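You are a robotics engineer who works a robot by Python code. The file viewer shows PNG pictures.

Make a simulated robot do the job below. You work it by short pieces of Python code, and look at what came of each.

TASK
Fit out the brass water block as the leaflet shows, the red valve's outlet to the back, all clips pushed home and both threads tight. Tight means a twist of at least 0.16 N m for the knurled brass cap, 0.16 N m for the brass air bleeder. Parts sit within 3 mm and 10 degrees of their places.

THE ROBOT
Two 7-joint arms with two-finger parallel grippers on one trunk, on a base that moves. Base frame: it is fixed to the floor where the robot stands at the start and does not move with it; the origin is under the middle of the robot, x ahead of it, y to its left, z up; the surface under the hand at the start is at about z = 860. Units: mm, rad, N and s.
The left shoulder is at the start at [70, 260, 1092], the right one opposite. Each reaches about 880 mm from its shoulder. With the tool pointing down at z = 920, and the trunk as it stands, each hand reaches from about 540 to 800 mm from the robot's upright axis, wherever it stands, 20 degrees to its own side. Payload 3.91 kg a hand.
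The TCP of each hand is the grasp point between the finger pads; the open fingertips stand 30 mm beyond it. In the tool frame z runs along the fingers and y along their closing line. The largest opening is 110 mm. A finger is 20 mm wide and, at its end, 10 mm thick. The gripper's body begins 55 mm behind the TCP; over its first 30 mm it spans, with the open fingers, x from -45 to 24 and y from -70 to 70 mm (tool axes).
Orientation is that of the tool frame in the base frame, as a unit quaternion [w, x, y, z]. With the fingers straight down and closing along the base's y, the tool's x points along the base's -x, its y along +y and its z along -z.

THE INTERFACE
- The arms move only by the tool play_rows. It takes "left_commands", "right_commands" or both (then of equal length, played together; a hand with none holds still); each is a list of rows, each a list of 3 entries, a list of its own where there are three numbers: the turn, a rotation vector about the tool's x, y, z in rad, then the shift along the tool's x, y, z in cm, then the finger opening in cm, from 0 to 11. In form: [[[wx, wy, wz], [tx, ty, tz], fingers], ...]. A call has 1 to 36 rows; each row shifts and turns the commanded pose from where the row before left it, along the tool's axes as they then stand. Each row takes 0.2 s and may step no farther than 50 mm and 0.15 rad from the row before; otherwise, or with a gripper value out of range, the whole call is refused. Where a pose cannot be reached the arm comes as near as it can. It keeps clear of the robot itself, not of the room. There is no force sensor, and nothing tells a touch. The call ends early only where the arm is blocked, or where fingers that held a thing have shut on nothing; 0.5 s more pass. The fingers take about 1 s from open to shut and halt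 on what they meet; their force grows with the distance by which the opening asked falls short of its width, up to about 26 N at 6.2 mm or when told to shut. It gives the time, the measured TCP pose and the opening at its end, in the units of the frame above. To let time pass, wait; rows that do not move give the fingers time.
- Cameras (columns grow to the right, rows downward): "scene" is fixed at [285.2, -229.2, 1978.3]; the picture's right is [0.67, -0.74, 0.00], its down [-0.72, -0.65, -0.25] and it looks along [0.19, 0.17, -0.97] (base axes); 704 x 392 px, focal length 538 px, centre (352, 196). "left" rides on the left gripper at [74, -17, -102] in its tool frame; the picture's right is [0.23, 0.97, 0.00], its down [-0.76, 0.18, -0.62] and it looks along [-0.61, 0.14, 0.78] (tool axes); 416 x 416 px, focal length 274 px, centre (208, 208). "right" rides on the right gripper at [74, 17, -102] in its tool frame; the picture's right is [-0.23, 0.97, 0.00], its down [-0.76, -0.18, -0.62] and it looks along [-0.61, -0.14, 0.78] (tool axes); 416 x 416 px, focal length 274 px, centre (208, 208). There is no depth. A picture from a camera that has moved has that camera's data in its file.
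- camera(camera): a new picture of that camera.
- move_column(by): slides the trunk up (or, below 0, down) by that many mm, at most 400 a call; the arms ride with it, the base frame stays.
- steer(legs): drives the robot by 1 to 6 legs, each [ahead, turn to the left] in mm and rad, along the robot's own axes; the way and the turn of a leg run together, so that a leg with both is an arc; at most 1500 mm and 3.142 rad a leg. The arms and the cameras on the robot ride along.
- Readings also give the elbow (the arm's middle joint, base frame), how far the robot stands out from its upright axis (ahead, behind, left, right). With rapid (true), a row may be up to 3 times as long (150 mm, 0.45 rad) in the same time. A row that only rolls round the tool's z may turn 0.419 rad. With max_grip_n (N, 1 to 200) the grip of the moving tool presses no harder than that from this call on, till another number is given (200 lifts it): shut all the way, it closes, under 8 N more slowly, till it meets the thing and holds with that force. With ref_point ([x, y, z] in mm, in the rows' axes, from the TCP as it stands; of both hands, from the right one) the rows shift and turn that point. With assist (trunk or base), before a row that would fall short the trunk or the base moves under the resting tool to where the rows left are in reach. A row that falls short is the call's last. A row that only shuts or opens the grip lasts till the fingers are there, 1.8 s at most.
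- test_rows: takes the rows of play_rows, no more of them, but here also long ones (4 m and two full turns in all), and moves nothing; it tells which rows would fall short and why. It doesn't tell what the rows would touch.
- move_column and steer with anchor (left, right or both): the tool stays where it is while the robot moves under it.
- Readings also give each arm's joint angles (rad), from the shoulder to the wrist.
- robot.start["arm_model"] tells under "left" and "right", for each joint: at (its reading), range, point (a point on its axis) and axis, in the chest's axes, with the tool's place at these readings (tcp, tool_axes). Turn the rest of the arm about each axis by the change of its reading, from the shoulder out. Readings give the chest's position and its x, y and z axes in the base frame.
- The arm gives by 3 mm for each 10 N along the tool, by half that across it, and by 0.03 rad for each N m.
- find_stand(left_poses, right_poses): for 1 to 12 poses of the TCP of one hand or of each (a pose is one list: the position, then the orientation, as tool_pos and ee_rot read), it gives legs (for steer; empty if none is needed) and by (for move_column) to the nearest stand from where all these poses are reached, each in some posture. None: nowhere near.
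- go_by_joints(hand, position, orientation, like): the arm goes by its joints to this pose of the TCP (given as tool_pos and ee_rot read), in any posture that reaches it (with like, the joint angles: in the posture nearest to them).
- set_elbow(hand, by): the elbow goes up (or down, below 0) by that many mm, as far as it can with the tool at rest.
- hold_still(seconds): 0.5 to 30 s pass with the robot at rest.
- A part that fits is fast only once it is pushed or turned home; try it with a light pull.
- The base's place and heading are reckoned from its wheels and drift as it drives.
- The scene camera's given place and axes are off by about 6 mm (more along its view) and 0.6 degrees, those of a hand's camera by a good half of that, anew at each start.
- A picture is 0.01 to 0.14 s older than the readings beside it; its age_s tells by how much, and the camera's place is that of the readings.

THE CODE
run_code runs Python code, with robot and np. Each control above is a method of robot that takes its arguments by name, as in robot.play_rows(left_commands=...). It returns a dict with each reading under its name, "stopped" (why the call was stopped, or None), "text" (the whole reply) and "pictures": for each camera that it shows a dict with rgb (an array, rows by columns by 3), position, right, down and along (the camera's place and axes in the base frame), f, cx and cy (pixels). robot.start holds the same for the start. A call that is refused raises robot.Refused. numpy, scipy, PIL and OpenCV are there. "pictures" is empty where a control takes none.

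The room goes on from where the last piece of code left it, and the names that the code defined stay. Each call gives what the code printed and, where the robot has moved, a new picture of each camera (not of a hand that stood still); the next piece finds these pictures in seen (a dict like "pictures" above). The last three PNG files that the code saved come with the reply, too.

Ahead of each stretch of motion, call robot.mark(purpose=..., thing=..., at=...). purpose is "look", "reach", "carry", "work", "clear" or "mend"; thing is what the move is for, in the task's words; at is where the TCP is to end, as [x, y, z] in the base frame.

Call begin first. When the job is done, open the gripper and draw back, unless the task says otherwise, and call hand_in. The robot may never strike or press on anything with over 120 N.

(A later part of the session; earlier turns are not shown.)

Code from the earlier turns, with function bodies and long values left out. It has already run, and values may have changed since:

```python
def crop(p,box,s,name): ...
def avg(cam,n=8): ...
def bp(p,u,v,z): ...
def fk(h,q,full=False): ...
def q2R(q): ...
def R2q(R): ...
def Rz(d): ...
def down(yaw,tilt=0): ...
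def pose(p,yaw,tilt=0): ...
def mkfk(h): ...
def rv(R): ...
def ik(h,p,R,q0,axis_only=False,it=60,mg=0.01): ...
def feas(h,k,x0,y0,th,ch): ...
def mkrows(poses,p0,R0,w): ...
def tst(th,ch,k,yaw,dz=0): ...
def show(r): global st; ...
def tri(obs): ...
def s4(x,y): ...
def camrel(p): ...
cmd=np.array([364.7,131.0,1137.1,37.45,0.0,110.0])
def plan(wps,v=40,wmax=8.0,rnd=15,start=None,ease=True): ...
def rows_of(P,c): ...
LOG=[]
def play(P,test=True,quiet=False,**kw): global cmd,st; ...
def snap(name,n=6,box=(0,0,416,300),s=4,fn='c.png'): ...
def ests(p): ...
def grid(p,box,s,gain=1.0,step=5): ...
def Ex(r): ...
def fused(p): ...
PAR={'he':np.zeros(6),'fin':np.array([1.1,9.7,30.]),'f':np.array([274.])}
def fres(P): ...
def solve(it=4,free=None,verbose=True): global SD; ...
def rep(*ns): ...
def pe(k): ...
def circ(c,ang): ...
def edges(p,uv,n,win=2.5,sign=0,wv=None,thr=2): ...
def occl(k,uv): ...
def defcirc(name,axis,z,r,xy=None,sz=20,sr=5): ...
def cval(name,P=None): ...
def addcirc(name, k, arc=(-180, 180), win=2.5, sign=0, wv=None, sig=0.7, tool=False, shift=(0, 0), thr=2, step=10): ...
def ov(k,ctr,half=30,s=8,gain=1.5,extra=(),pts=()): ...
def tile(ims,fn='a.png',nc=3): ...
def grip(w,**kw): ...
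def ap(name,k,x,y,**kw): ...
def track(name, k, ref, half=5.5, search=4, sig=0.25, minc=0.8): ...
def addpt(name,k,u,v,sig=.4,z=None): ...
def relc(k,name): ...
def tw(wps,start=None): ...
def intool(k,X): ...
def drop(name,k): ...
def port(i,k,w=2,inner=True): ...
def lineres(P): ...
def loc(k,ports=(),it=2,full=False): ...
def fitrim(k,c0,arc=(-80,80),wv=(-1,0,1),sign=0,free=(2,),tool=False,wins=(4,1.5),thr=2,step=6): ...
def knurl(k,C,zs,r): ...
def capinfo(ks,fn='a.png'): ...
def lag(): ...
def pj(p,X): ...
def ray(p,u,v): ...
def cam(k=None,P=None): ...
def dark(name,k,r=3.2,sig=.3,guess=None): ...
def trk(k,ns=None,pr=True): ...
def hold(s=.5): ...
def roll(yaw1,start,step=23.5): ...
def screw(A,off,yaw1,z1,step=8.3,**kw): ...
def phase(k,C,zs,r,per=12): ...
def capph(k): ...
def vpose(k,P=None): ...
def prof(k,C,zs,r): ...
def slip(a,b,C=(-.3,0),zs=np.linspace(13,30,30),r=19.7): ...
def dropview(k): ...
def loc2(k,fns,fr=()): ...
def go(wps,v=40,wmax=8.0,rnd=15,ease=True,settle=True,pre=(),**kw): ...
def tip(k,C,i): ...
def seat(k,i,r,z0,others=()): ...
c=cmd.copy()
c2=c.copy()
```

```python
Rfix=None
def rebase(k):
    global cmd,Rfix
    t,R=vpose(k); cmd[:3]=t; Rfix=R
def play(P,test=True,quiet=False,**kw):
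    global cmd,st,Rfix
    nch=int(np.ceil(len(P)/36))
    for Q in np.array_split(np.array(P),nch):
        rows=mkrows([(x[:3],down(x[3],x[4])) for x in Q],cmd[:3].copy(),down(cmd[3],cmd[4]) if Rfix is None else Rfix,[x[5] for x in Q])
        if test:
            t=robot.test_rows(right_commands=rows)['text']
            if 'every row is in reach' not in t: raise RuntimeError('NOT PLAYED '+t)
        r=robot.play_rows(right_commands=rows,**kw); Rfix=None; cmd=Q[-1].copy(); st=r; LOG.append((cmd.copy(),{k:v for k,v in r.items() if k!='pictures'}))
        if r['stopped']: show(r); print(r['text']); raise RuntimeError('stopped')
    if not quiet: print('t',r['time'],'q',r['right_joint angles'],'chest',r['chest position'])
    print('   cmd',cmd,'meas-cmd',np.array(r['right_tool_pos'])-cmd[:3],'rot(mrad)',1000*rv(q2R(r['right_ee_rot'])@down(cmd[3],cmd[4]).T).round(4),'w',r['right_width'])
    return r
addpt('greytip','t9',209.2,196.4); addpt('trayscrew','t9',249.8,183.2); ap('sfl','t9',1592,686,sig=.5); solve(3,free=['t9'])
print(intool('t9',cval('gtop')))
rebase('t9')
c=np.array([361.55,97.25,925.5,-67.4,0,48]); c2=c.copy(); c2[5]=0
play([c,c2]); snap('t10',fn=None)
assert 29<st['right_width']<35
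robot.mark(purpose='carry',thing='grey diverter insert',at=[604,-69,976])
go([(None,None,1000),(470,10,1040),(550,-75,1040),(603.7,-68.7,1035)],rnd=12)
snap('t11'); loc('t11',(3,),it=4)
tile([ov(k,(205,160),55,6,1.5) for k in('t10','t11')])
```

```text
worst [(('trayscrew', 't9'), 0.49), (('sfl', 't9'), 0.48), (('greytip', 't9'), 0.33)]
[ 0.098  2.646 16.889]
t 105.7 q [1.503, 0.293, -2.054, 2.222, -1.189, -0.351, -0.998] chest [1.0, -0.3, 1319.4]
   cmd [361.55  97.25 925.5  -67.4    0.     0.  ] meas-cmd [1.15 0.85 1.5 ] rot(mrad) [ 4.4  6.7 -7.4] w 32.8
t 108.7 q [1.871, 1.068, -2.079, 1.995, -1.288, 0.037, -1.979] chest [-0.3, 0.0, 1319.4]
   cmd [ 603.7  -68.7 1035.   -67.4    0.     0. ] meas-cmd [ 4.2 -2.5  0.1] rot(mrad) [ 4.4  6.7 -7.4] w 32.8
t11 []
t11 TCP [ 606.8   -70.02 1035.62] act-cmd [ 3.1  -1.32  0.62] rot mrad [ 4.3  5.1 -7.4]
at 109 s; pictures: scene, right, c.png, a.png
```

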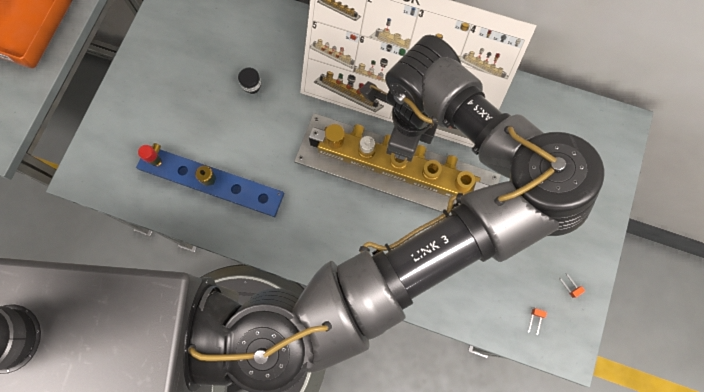

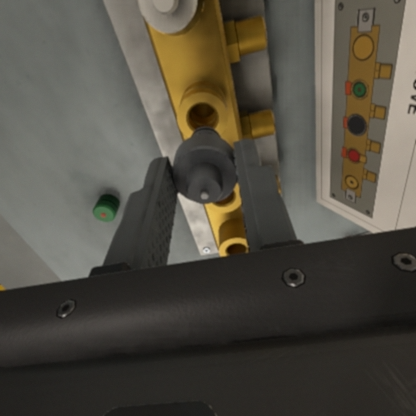

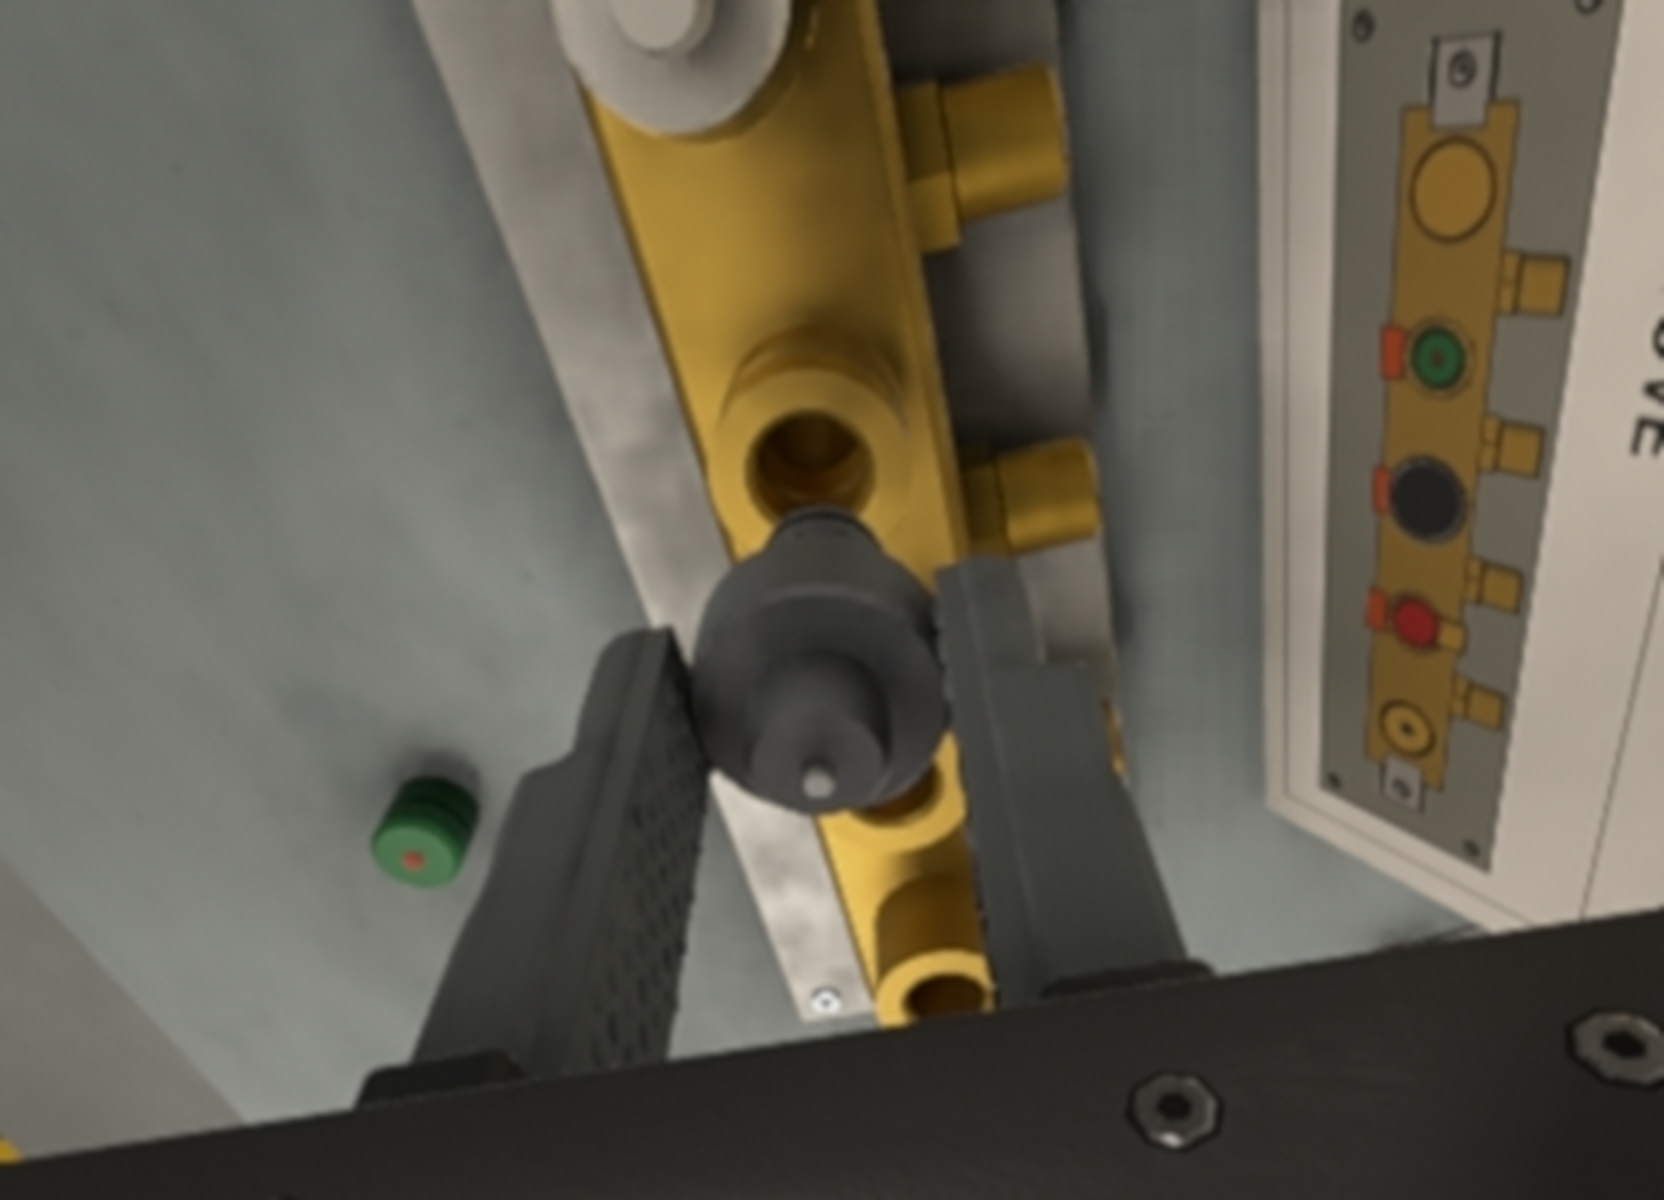

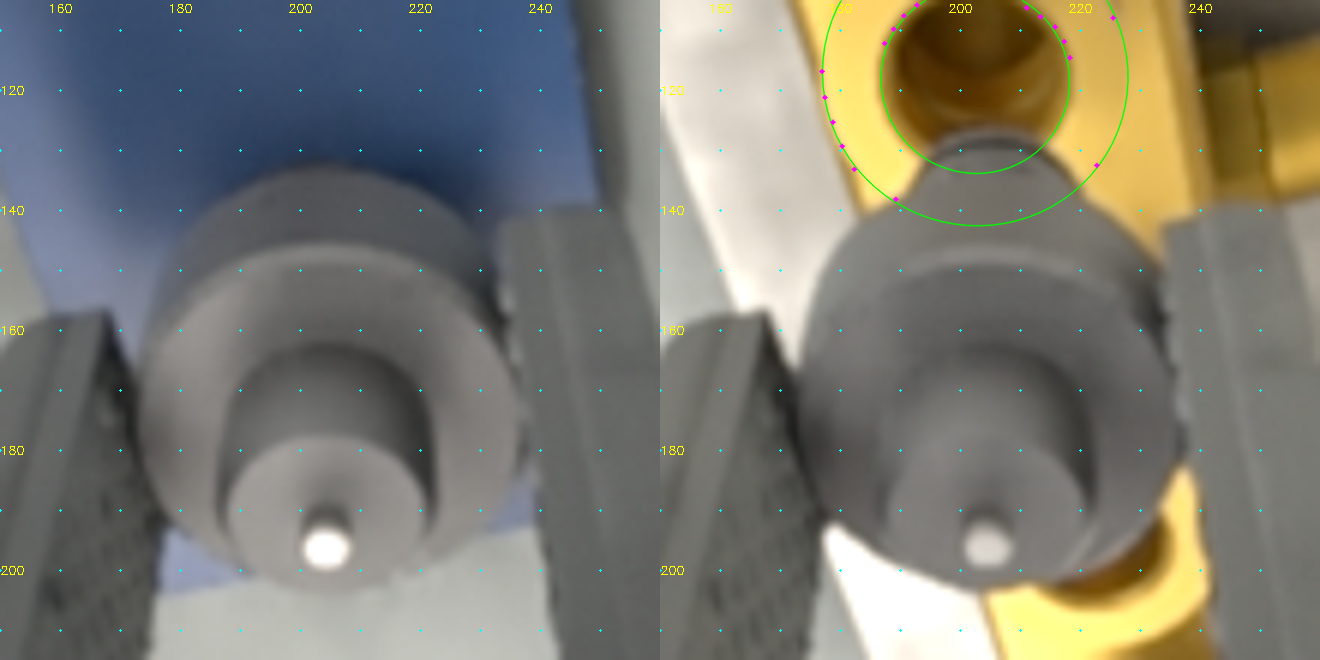

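```python
zt=vpose('t10')[0][2]-PAR['greytip'][2]; Ct=bp(cam(),204.3,196.3,zt); print('tip in tool',Ct,intool('t10',PAR['greytip']))
Cs,n,e=fitrim('t11',[Ct[0],0,61,9.5],arc=(120,240),wv=(1,0,-1),free=(1,2),tool=True); print('spigot',Cs,n,e)
d=tip('t11',Cs,3); print(d)
go([(cmd[0]-d[0],cmd[1]-d[1],cmd[2]-d[2]+6)],v=15)
snap('t12'); loc2('t12',[lambda w:addcirc('pin@3','t12',(105,255),win=min(w,3),sign=1),lambda w:addcirc('pout@3','t12',(100,260),win=min(w,2),sign=-1),lambda w:port(4,'t12',min(w,2.5))]); print(tip('t12',Cs,3))
tile([ov('t11',(205,125),40,8,1.3),ov('t12',(205,135),40,8,1.3)])
```

```text
tip in tool [-0.794 -0.05   2.879] [-0.627 -1.542  2.879]
spigot [-0.79 -0.34 61.82  9.5 ] 21 0.14
[ 2.74 -1.91 31.58]
t 109.9 q [1.801, 1.058, -2.086, 1.983, -1.234, -0.016, -1.979] chest [-0.2, 0.3, 1319.4]
   cmd [ 600.96  -66.79 1009.42  -67.4     0.      0.  ] meas-cmd [ 1.84 -0.81 -2.82] rot(mrad) [ 4.4  6.7 -7.4] w 32.8
t12 TCP [ 602.59  -67.96 1007.85] act-cmd [ 1.63 -1.17 -1.57] rot mrad [ 4.1  5.4 -8.8]
[-1.49  0.15  3.81]
at 110 s; pictures: scene, right, c.png, a.png
```

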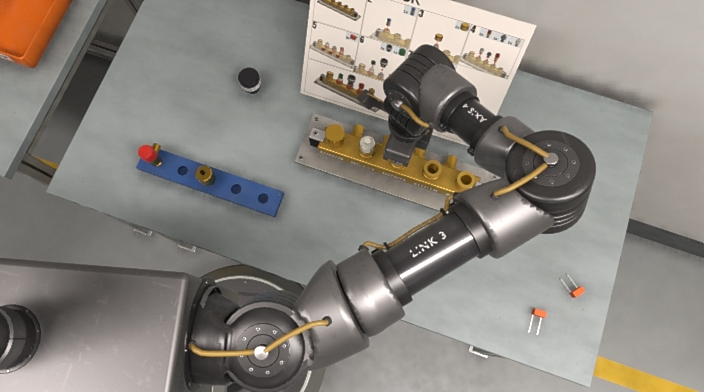

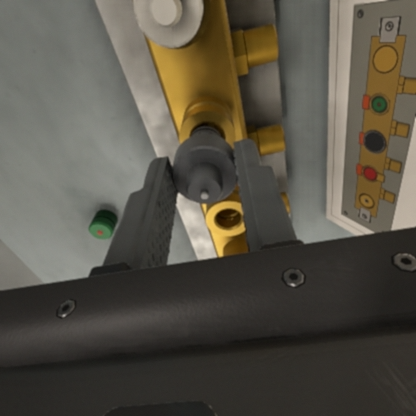

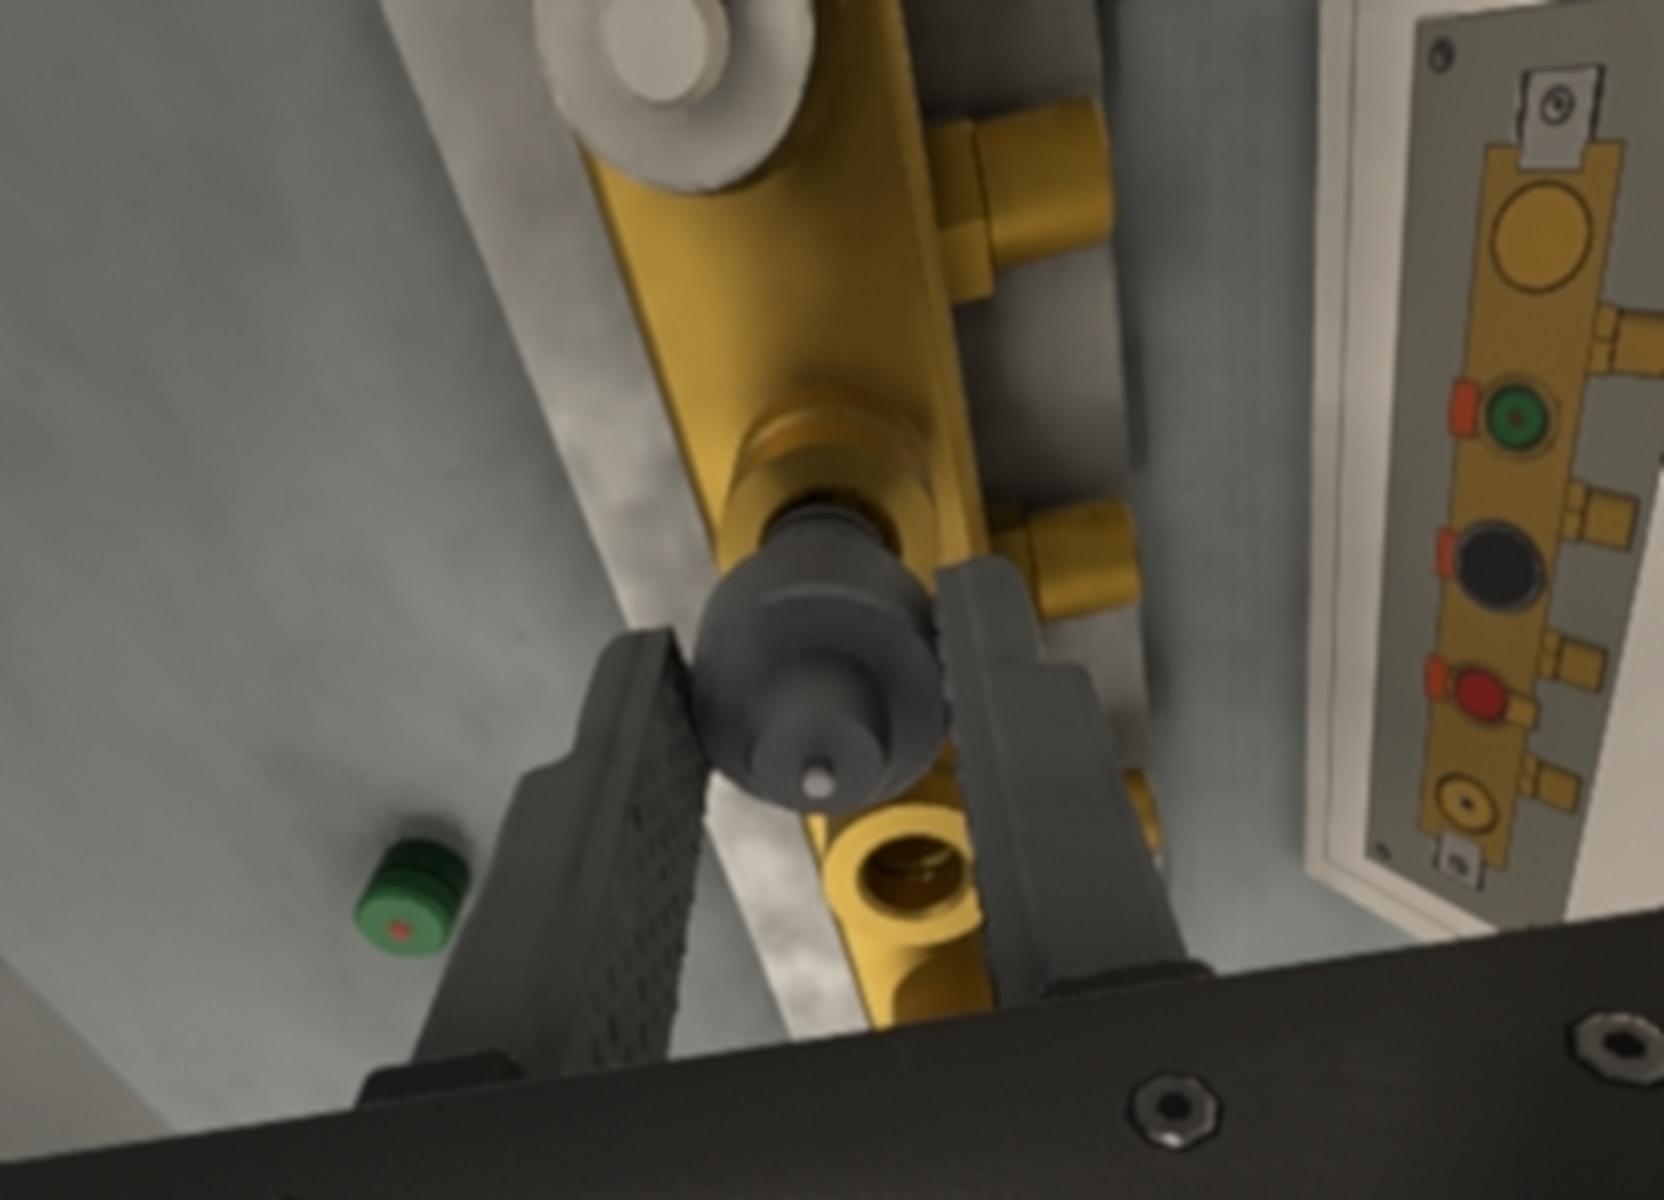

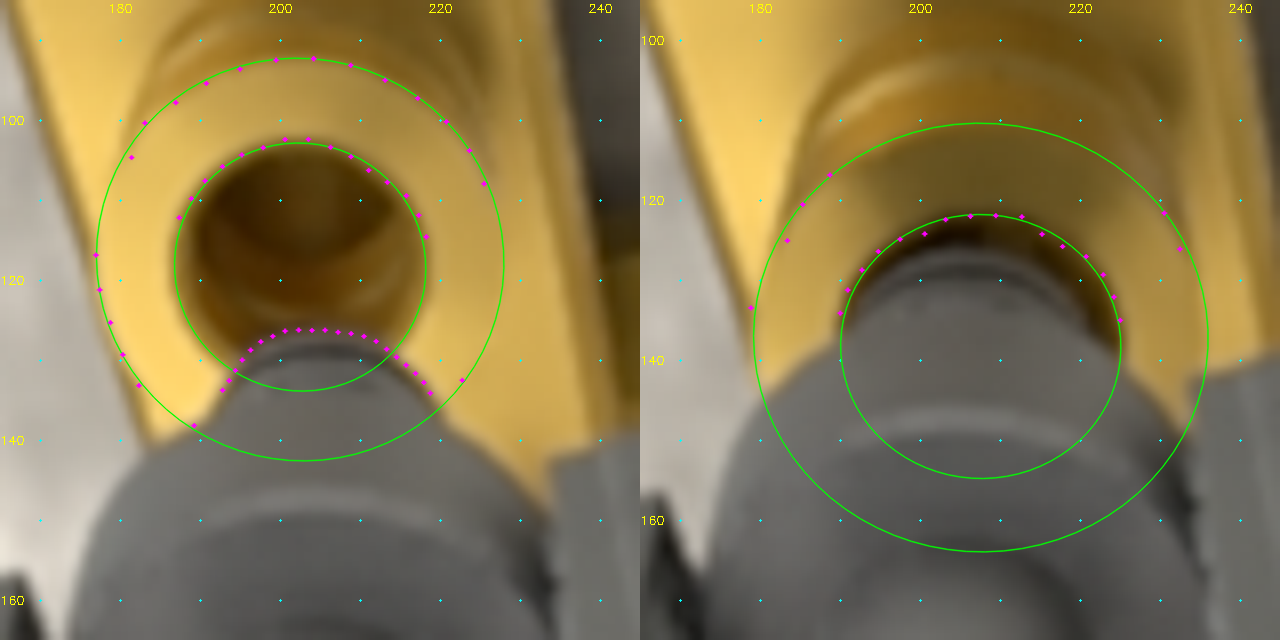

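```python
d=tip('t12',Cs,3); x,y=cmd[0]-d[0],cmd[1]-d[1]
go([(x,y,cmd[2]-1),(x,y,cmd[2]-11)],v=4,rnd=.5,settle=False)
assert st['right_tool_pos'][2]-cmd[2]<1.5
robot.mark(purpose='work',thing='grey diverter insert',at=[604,-69,976])
go([(x+.2,y,970.3)],v=6)
snap('t13',fn=None); pe('t13'); seat('t13',3,16.6,943,(4,))
tile([ov(k,(205,155),55,7,1.6) for k in('t12','t13')])
```

```text
t 111.2 q [1.777, 1.052, -2.089, 1.967, -1.216, -0.03, -1.99] chest [-0.2, 0.3, 1319.4]
   cmd [602.45 -66.94 998.42 -67.4    0.     0.  ] meas-cmd [ 1.15 -1.26 -0.62] rot(mrad) [ 4.4  6.7 -7.4] w 32.8
t 113.0 q [1.735, 1.037, -2.126, 1.936, -1.15, -0.063, -2.009] chest [-1.8, -0.5, 1320.3]
   cmd [602.65 -66.94 970.3  -67.4    0.     0.  ] meas-cmd [ 1.25 -1.76  5.3 ] rot(mrad) [ 3.9  2.2 -7.4] w 32.8
    [ 1.25 -1.76  5.3 ] [ 3.883  2.218 -7.418]
    [ 1.012 -0.097  6.308] [ 4.966  1.696 -9.673]
    [ 1.943 -1.166  5.309] [ 4.514  2.036 -9.992]
t13 TCP [603.4  -67.62 977.2 ] act-cmd [ 0.75 -0.68  6.9 ] rot mrad [  3.8   1.8 -10.1]
  body bottom above rim -0.93 21 0.15 in tool [-1.29 -0.1  35.91]
at 113 s; pictures: scene, right, a.png
```

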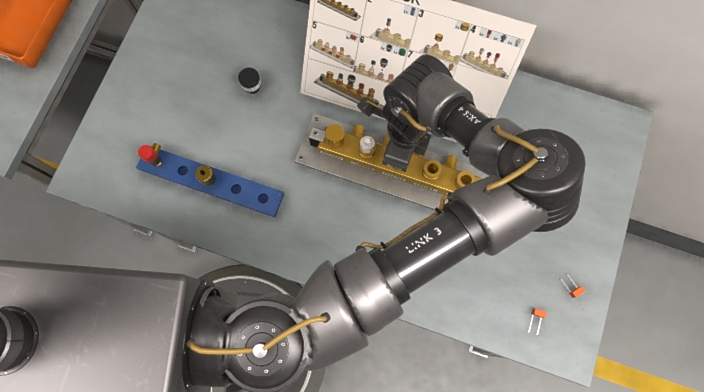

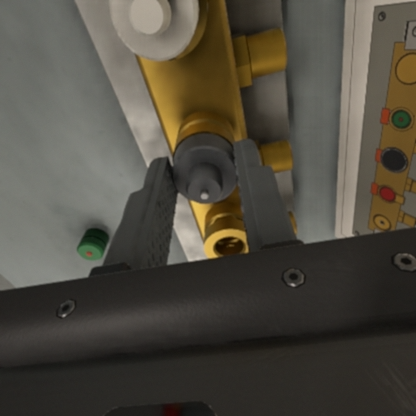

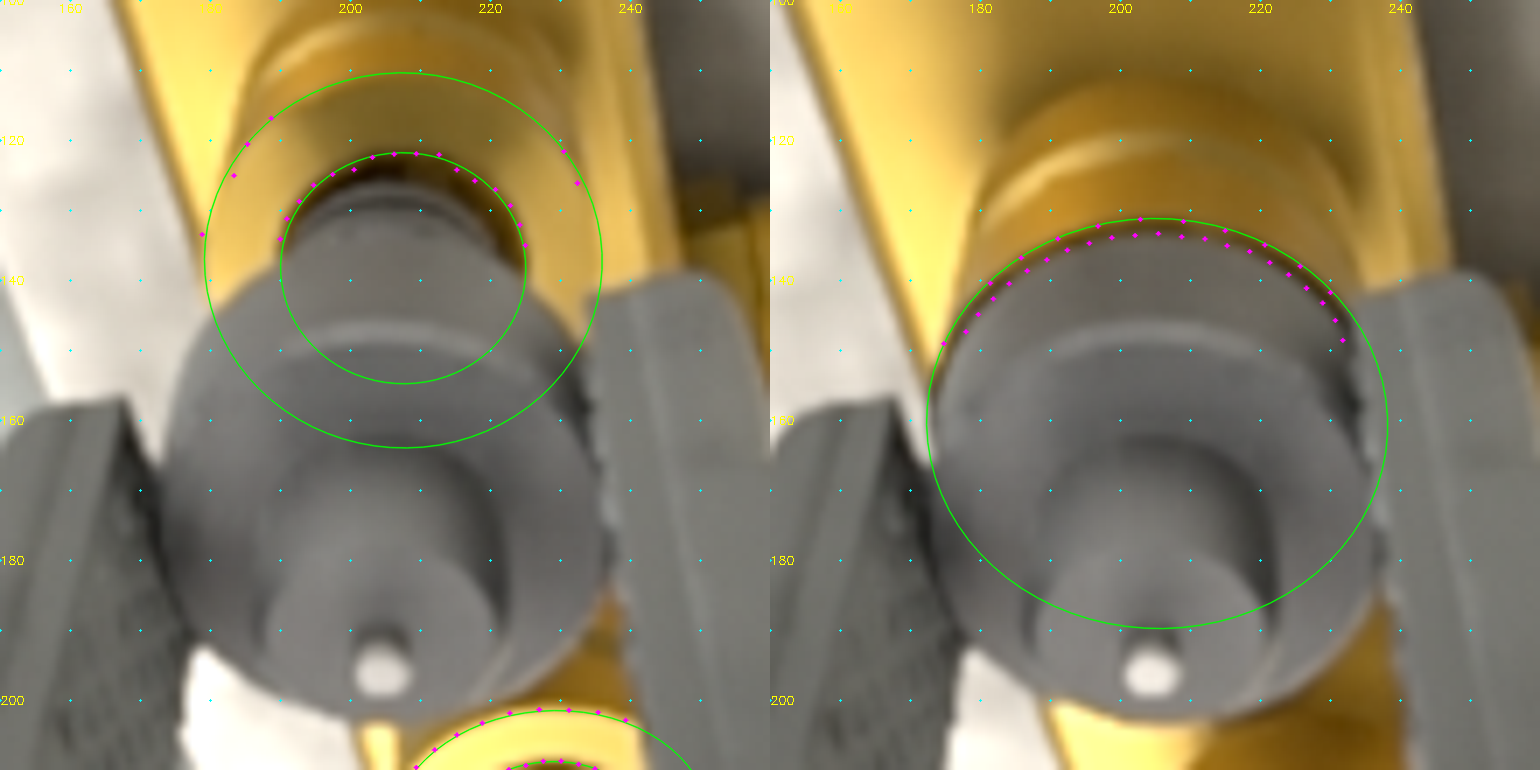

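```python
robot.mark(purpose='clear',thing='grey diverter insert',at=[604,-69,1030])
c=cmd.copy(); c[2]=977; c2=c.copy(); c2[5]=50
play([c,c2],quiet=True)
robot.mark(purpose='reach',thing='red valve',at=[266,325,955])
go([(None,None,1035,-70,0,52),(300,280,1025,-100),(266,326,1000,-100)],rnd=10,wmax=7.8)
snap('r1')
loc2('r1',[lambda w:addcirc('redrim','r1',(-90,90),win=w,wv=(-1,1,0)),lambda w:addcirc('btop','r1',(-90,90),win=w,wv=(-1,0,1))],fr=('redax','redrim'))
rep('redax','redrim'); print(intool('r1',cval('redrim')))
```

```text
cmd [602.65 -66.94 977.   -67.4    0.    50.  ] meas-cmd [ 1.25 -1.66 -1.3 ] rot(mrad) [ 4.4 -0.6 -7.4] w 49.6
t 117.3 q [1.684, -0.278, -1.908, 1.564, -1.203, 0.112, -0.459] chest [-0.2, -0.1, 1317.4]
   cmd [ 266.  326. 1000. -100.    0.   52.] meas-cmd [4.4 1.2 1.2] rot(mrad) [ 0.   0.  -6.8] w 52.7
r1 TCP [ 268.96  326.09 1002.68] act-cmd [2.96 0.09 2.68] rot mrad [-0.3  0.6 -7.1]
redax [266.12 325.48] +- [0.13 0.05]
redrim [941.42  14.92] +- [0.37 0.08]
[-1.093 -2.648 61.267]
at 117 s; pictures: scene, right, c.png
```

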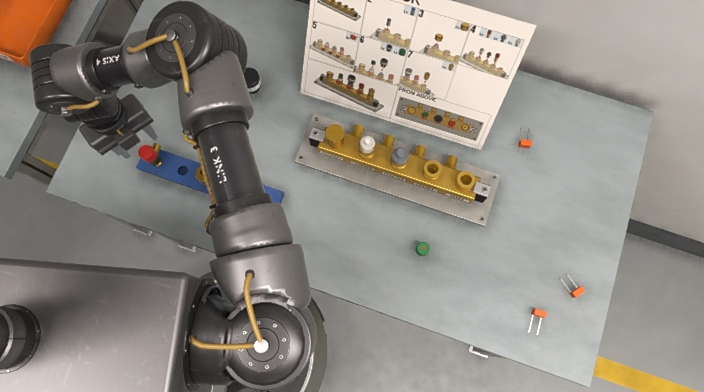

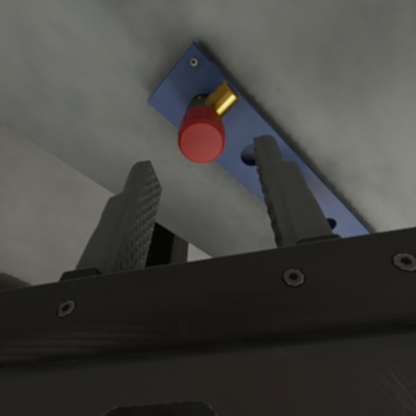

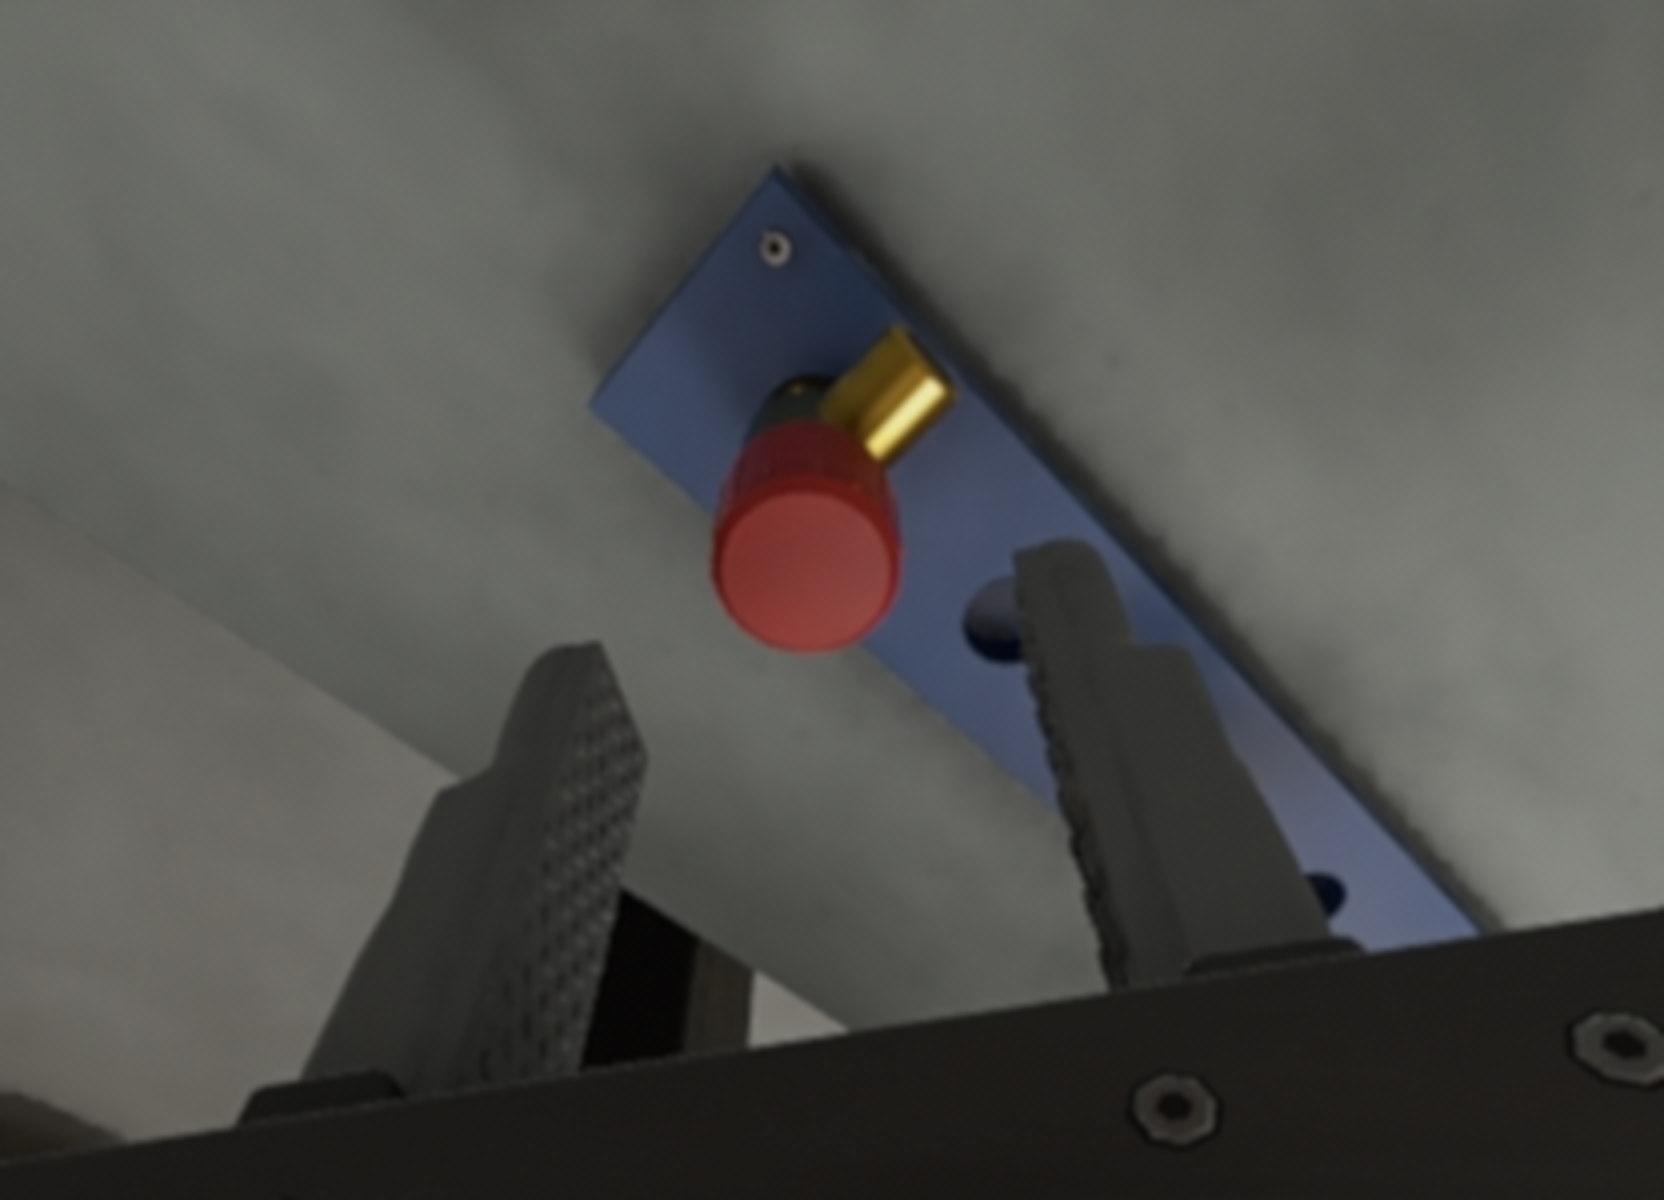

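```python
X,e=tri([(cam('r1'),927/4,360/4),(cam('v1'),396.3,92.3),(cam('v2'),289,20)]); print(X,e)
d=X[:2]-PAR['redax']; hd=np.degrees(np.arctan2(d[1],d[0])); Lo=np.linalg.norm(d); zo=X[2]; print('heading',hd,'len',Lo)
def outlet(A,z,h,L,r=8):
    u=Rz(h)@[1,0,0]; v=Rz(h)@[0,1,0]; a=np.radians(np.arange(0,361,10))[:,None]; O=np.r_[A,z]
    return [O+u*l+r*(np.cos(a)*v+np.sin(a)*np.array([0,0,1])) for l in(L,L-12)]
Ck,n,e=fitrim('r1',[*PAR['redax'],920,15],arc=(110,250),wv=(-1,1,0),free=(2,)); print('knob bottom',Ck,n,e)
tile([ov(k,X,32,7,1.4,extra=outlet(PAR['redax'],zo,hd,Lo)) for k in('r1','v1','v2')])
```

```text
[292.812 337.33  904.867] [array([-0.45, -0.36]), array([0.09, 0.19]), array([-0.56,  0.72])]
heading 23.940543939474455 len 29.20366771827501
knob bottom [266.12 325.48 917.51  15.  ] 23 0.26
at 117 s; pictures: a.png
```

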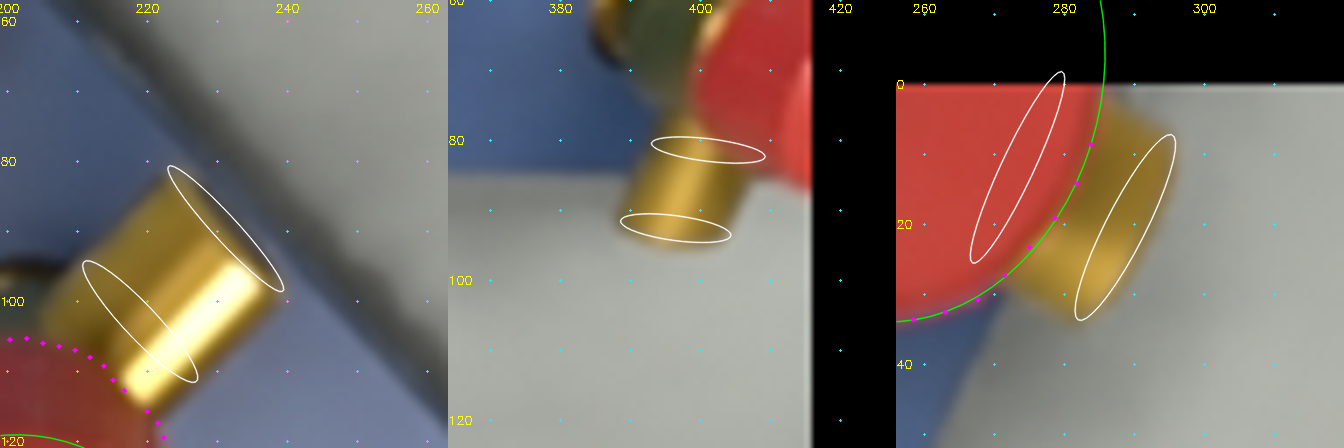

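```python
ap('trayscrew2','r1',775,247,z=878.7)
go([(263.8,325.5,949.6,-100,0,43)],v=25)
snap('r2')
loc2('r2',[lambda w:addcirc('redrim','r2',(-80,80),win=w,wv=(-1,1,0))])
print(intool('r2',cval('redrim')))
tile([ov('r2',(215,160),60,7,1.4,extra=outlet(PAR['redax'],zo,hd,Lo))])
```

```text
t 118.6 q [1.593, -0.309, -2.002, 1.492, -1.133, 0.056, -0.496] chest [-0.7, 0.6, 1318.5]
   cmd [ 263.8  325.5  949.6 -100.     0.    43. ] meas-cmd [ 3.7  1.9 -0.4] rot(mrad) [-2.6  3.1 -6.8] w 42.7
r2 TCP [266.35 327.12 951.63] act-cmd [2.55 1.62 2.03] rot mrad [-0.5  2.9 -6.8]
[-1.641  0.094 10.21 ]
at 119 s; pictures: scene, right, c.png, a.png
```

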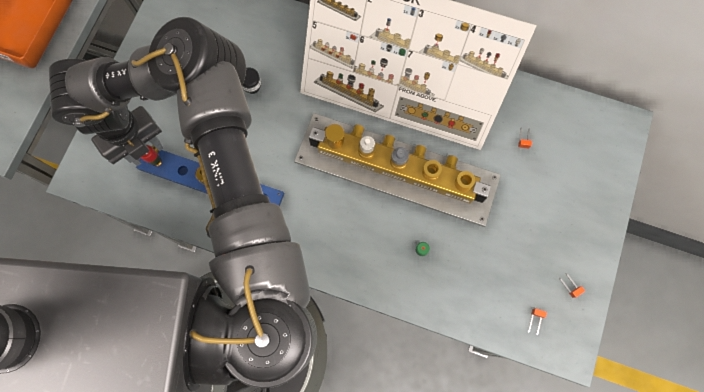

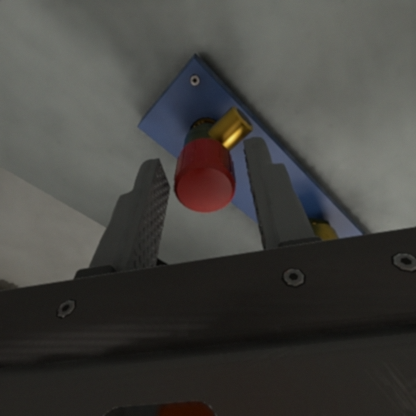

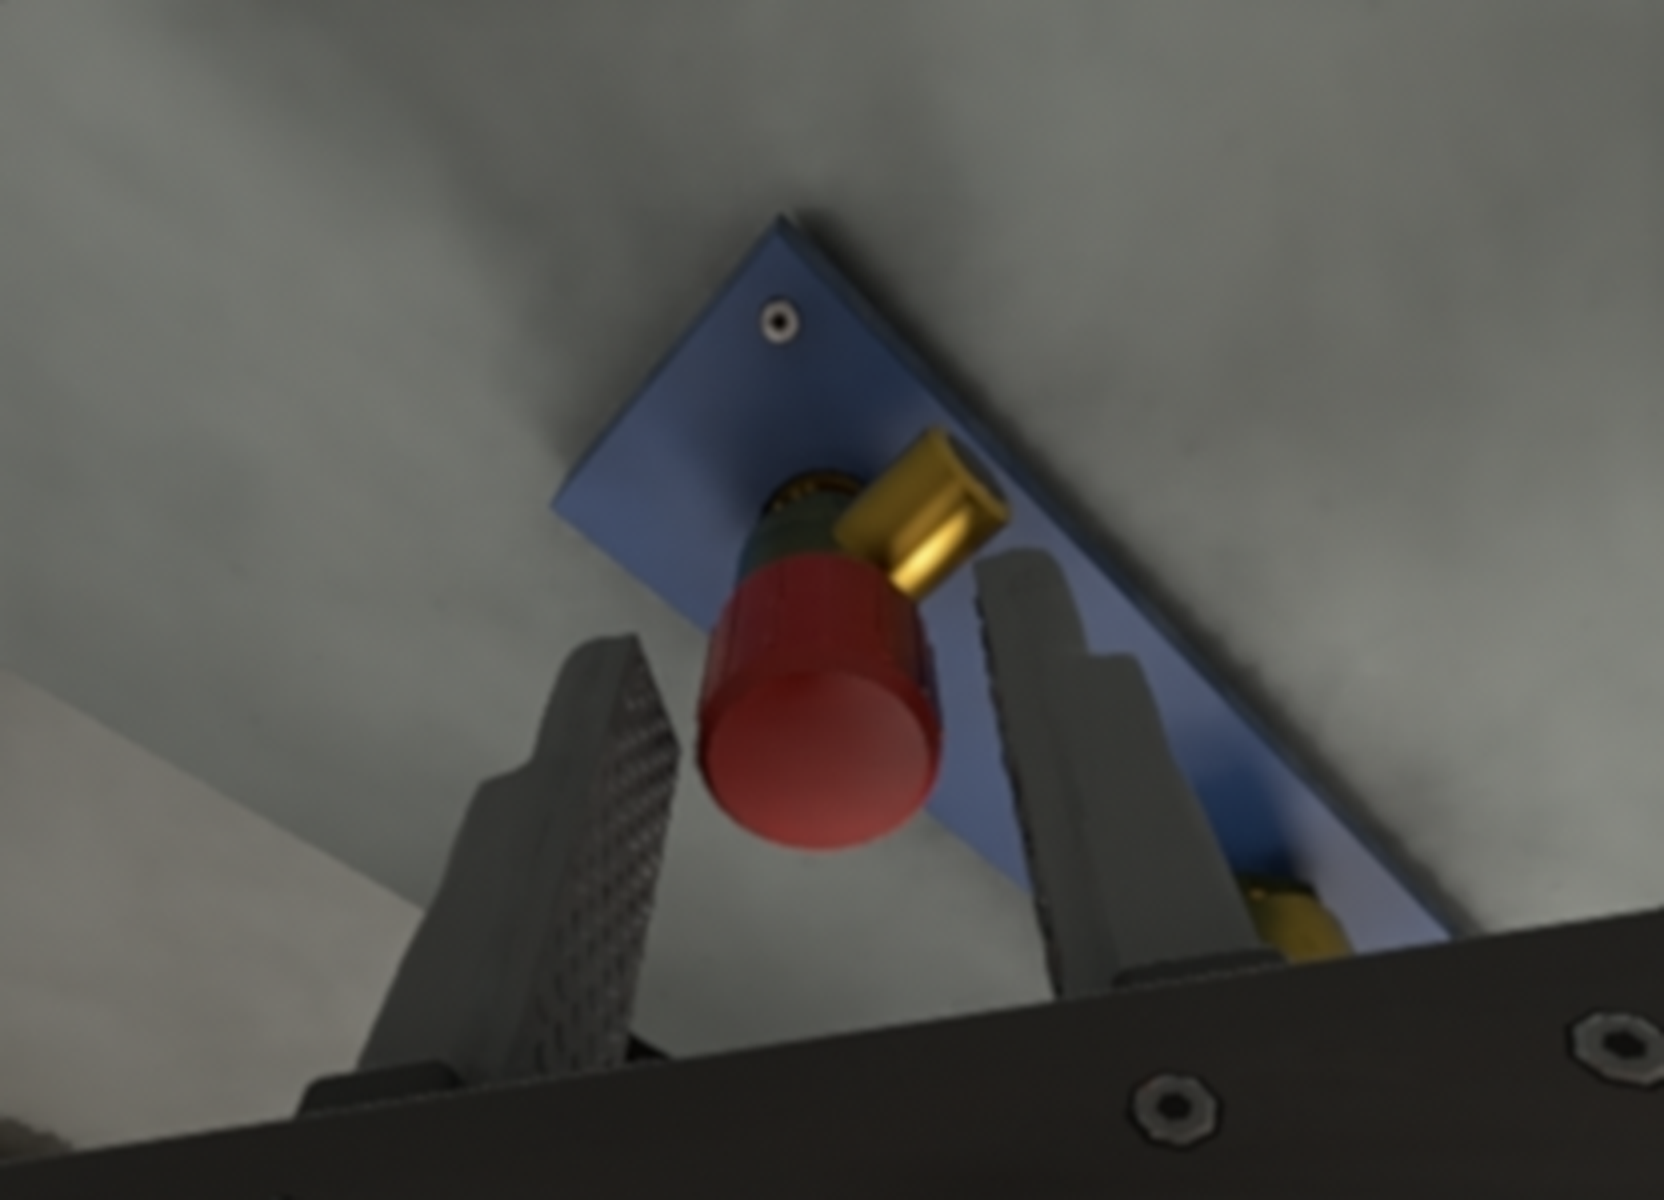

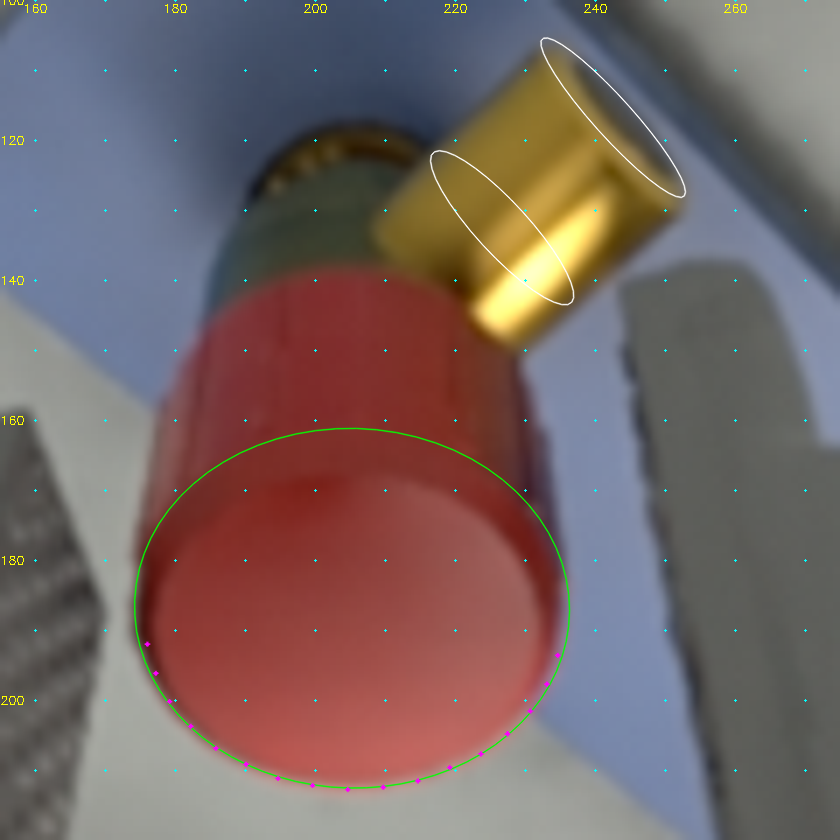

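```python
ap('trayscrew2','r2',779,321); solve(2,free=['trayscrew2'],verbose=False)
c=cmd.copy(); c[:2]+=[-.1,-1.2]; c2=c.copy(); c2[5]=0
play([c,c2]); snap('r3',fn=None)
assert 26<st['right_width']<33
robot.mark(purpose='carry',thing='red valve',at=[630,-133,1001])
go([(None,None,1045),(460,10,1068),(575,-130,1068),(629,-132,1060)],rnd=12)
snap('r4'); loc('r4',(4,),it=4)
tile([ov(k,(212,160),58,5,1.5) for k in('r2','r3','r4')])
```

```text
t 119.5 q [1.593, -0.307, -2.002, 1.501, -1.134, 0.049, -0.489] chest [-0.7, 0.8, 1318.5]
   cmd [ 263.7  324.3  949.6 -100.     0.     0. ] meas-cmd [3.3 2.7 1.4] rot(mrad) [ 4.4  1.  -6.8] w 29.1
t 124.1 q [2.042, 1.213, -2.176, 1.957, -1.36, 0.087, -1.6] chest [-0.3, 0.4, 1318.6]
   cmd [ 629. -132. 1060. -100.    0.    0.] meas-cmd [ 1.9 -1.8  1.6] rot(mrad) [ 4.4  1.  -6.8] w 29.1
r4 []
r4 TCP [ 629.77 -133.63 1062.35] act-cmd [ 0.77 -1.63  2.35] rot mrad [ 3.4  0.7 -7. ]
at 124 s; pictures: scene, right, c.png, a.png
```

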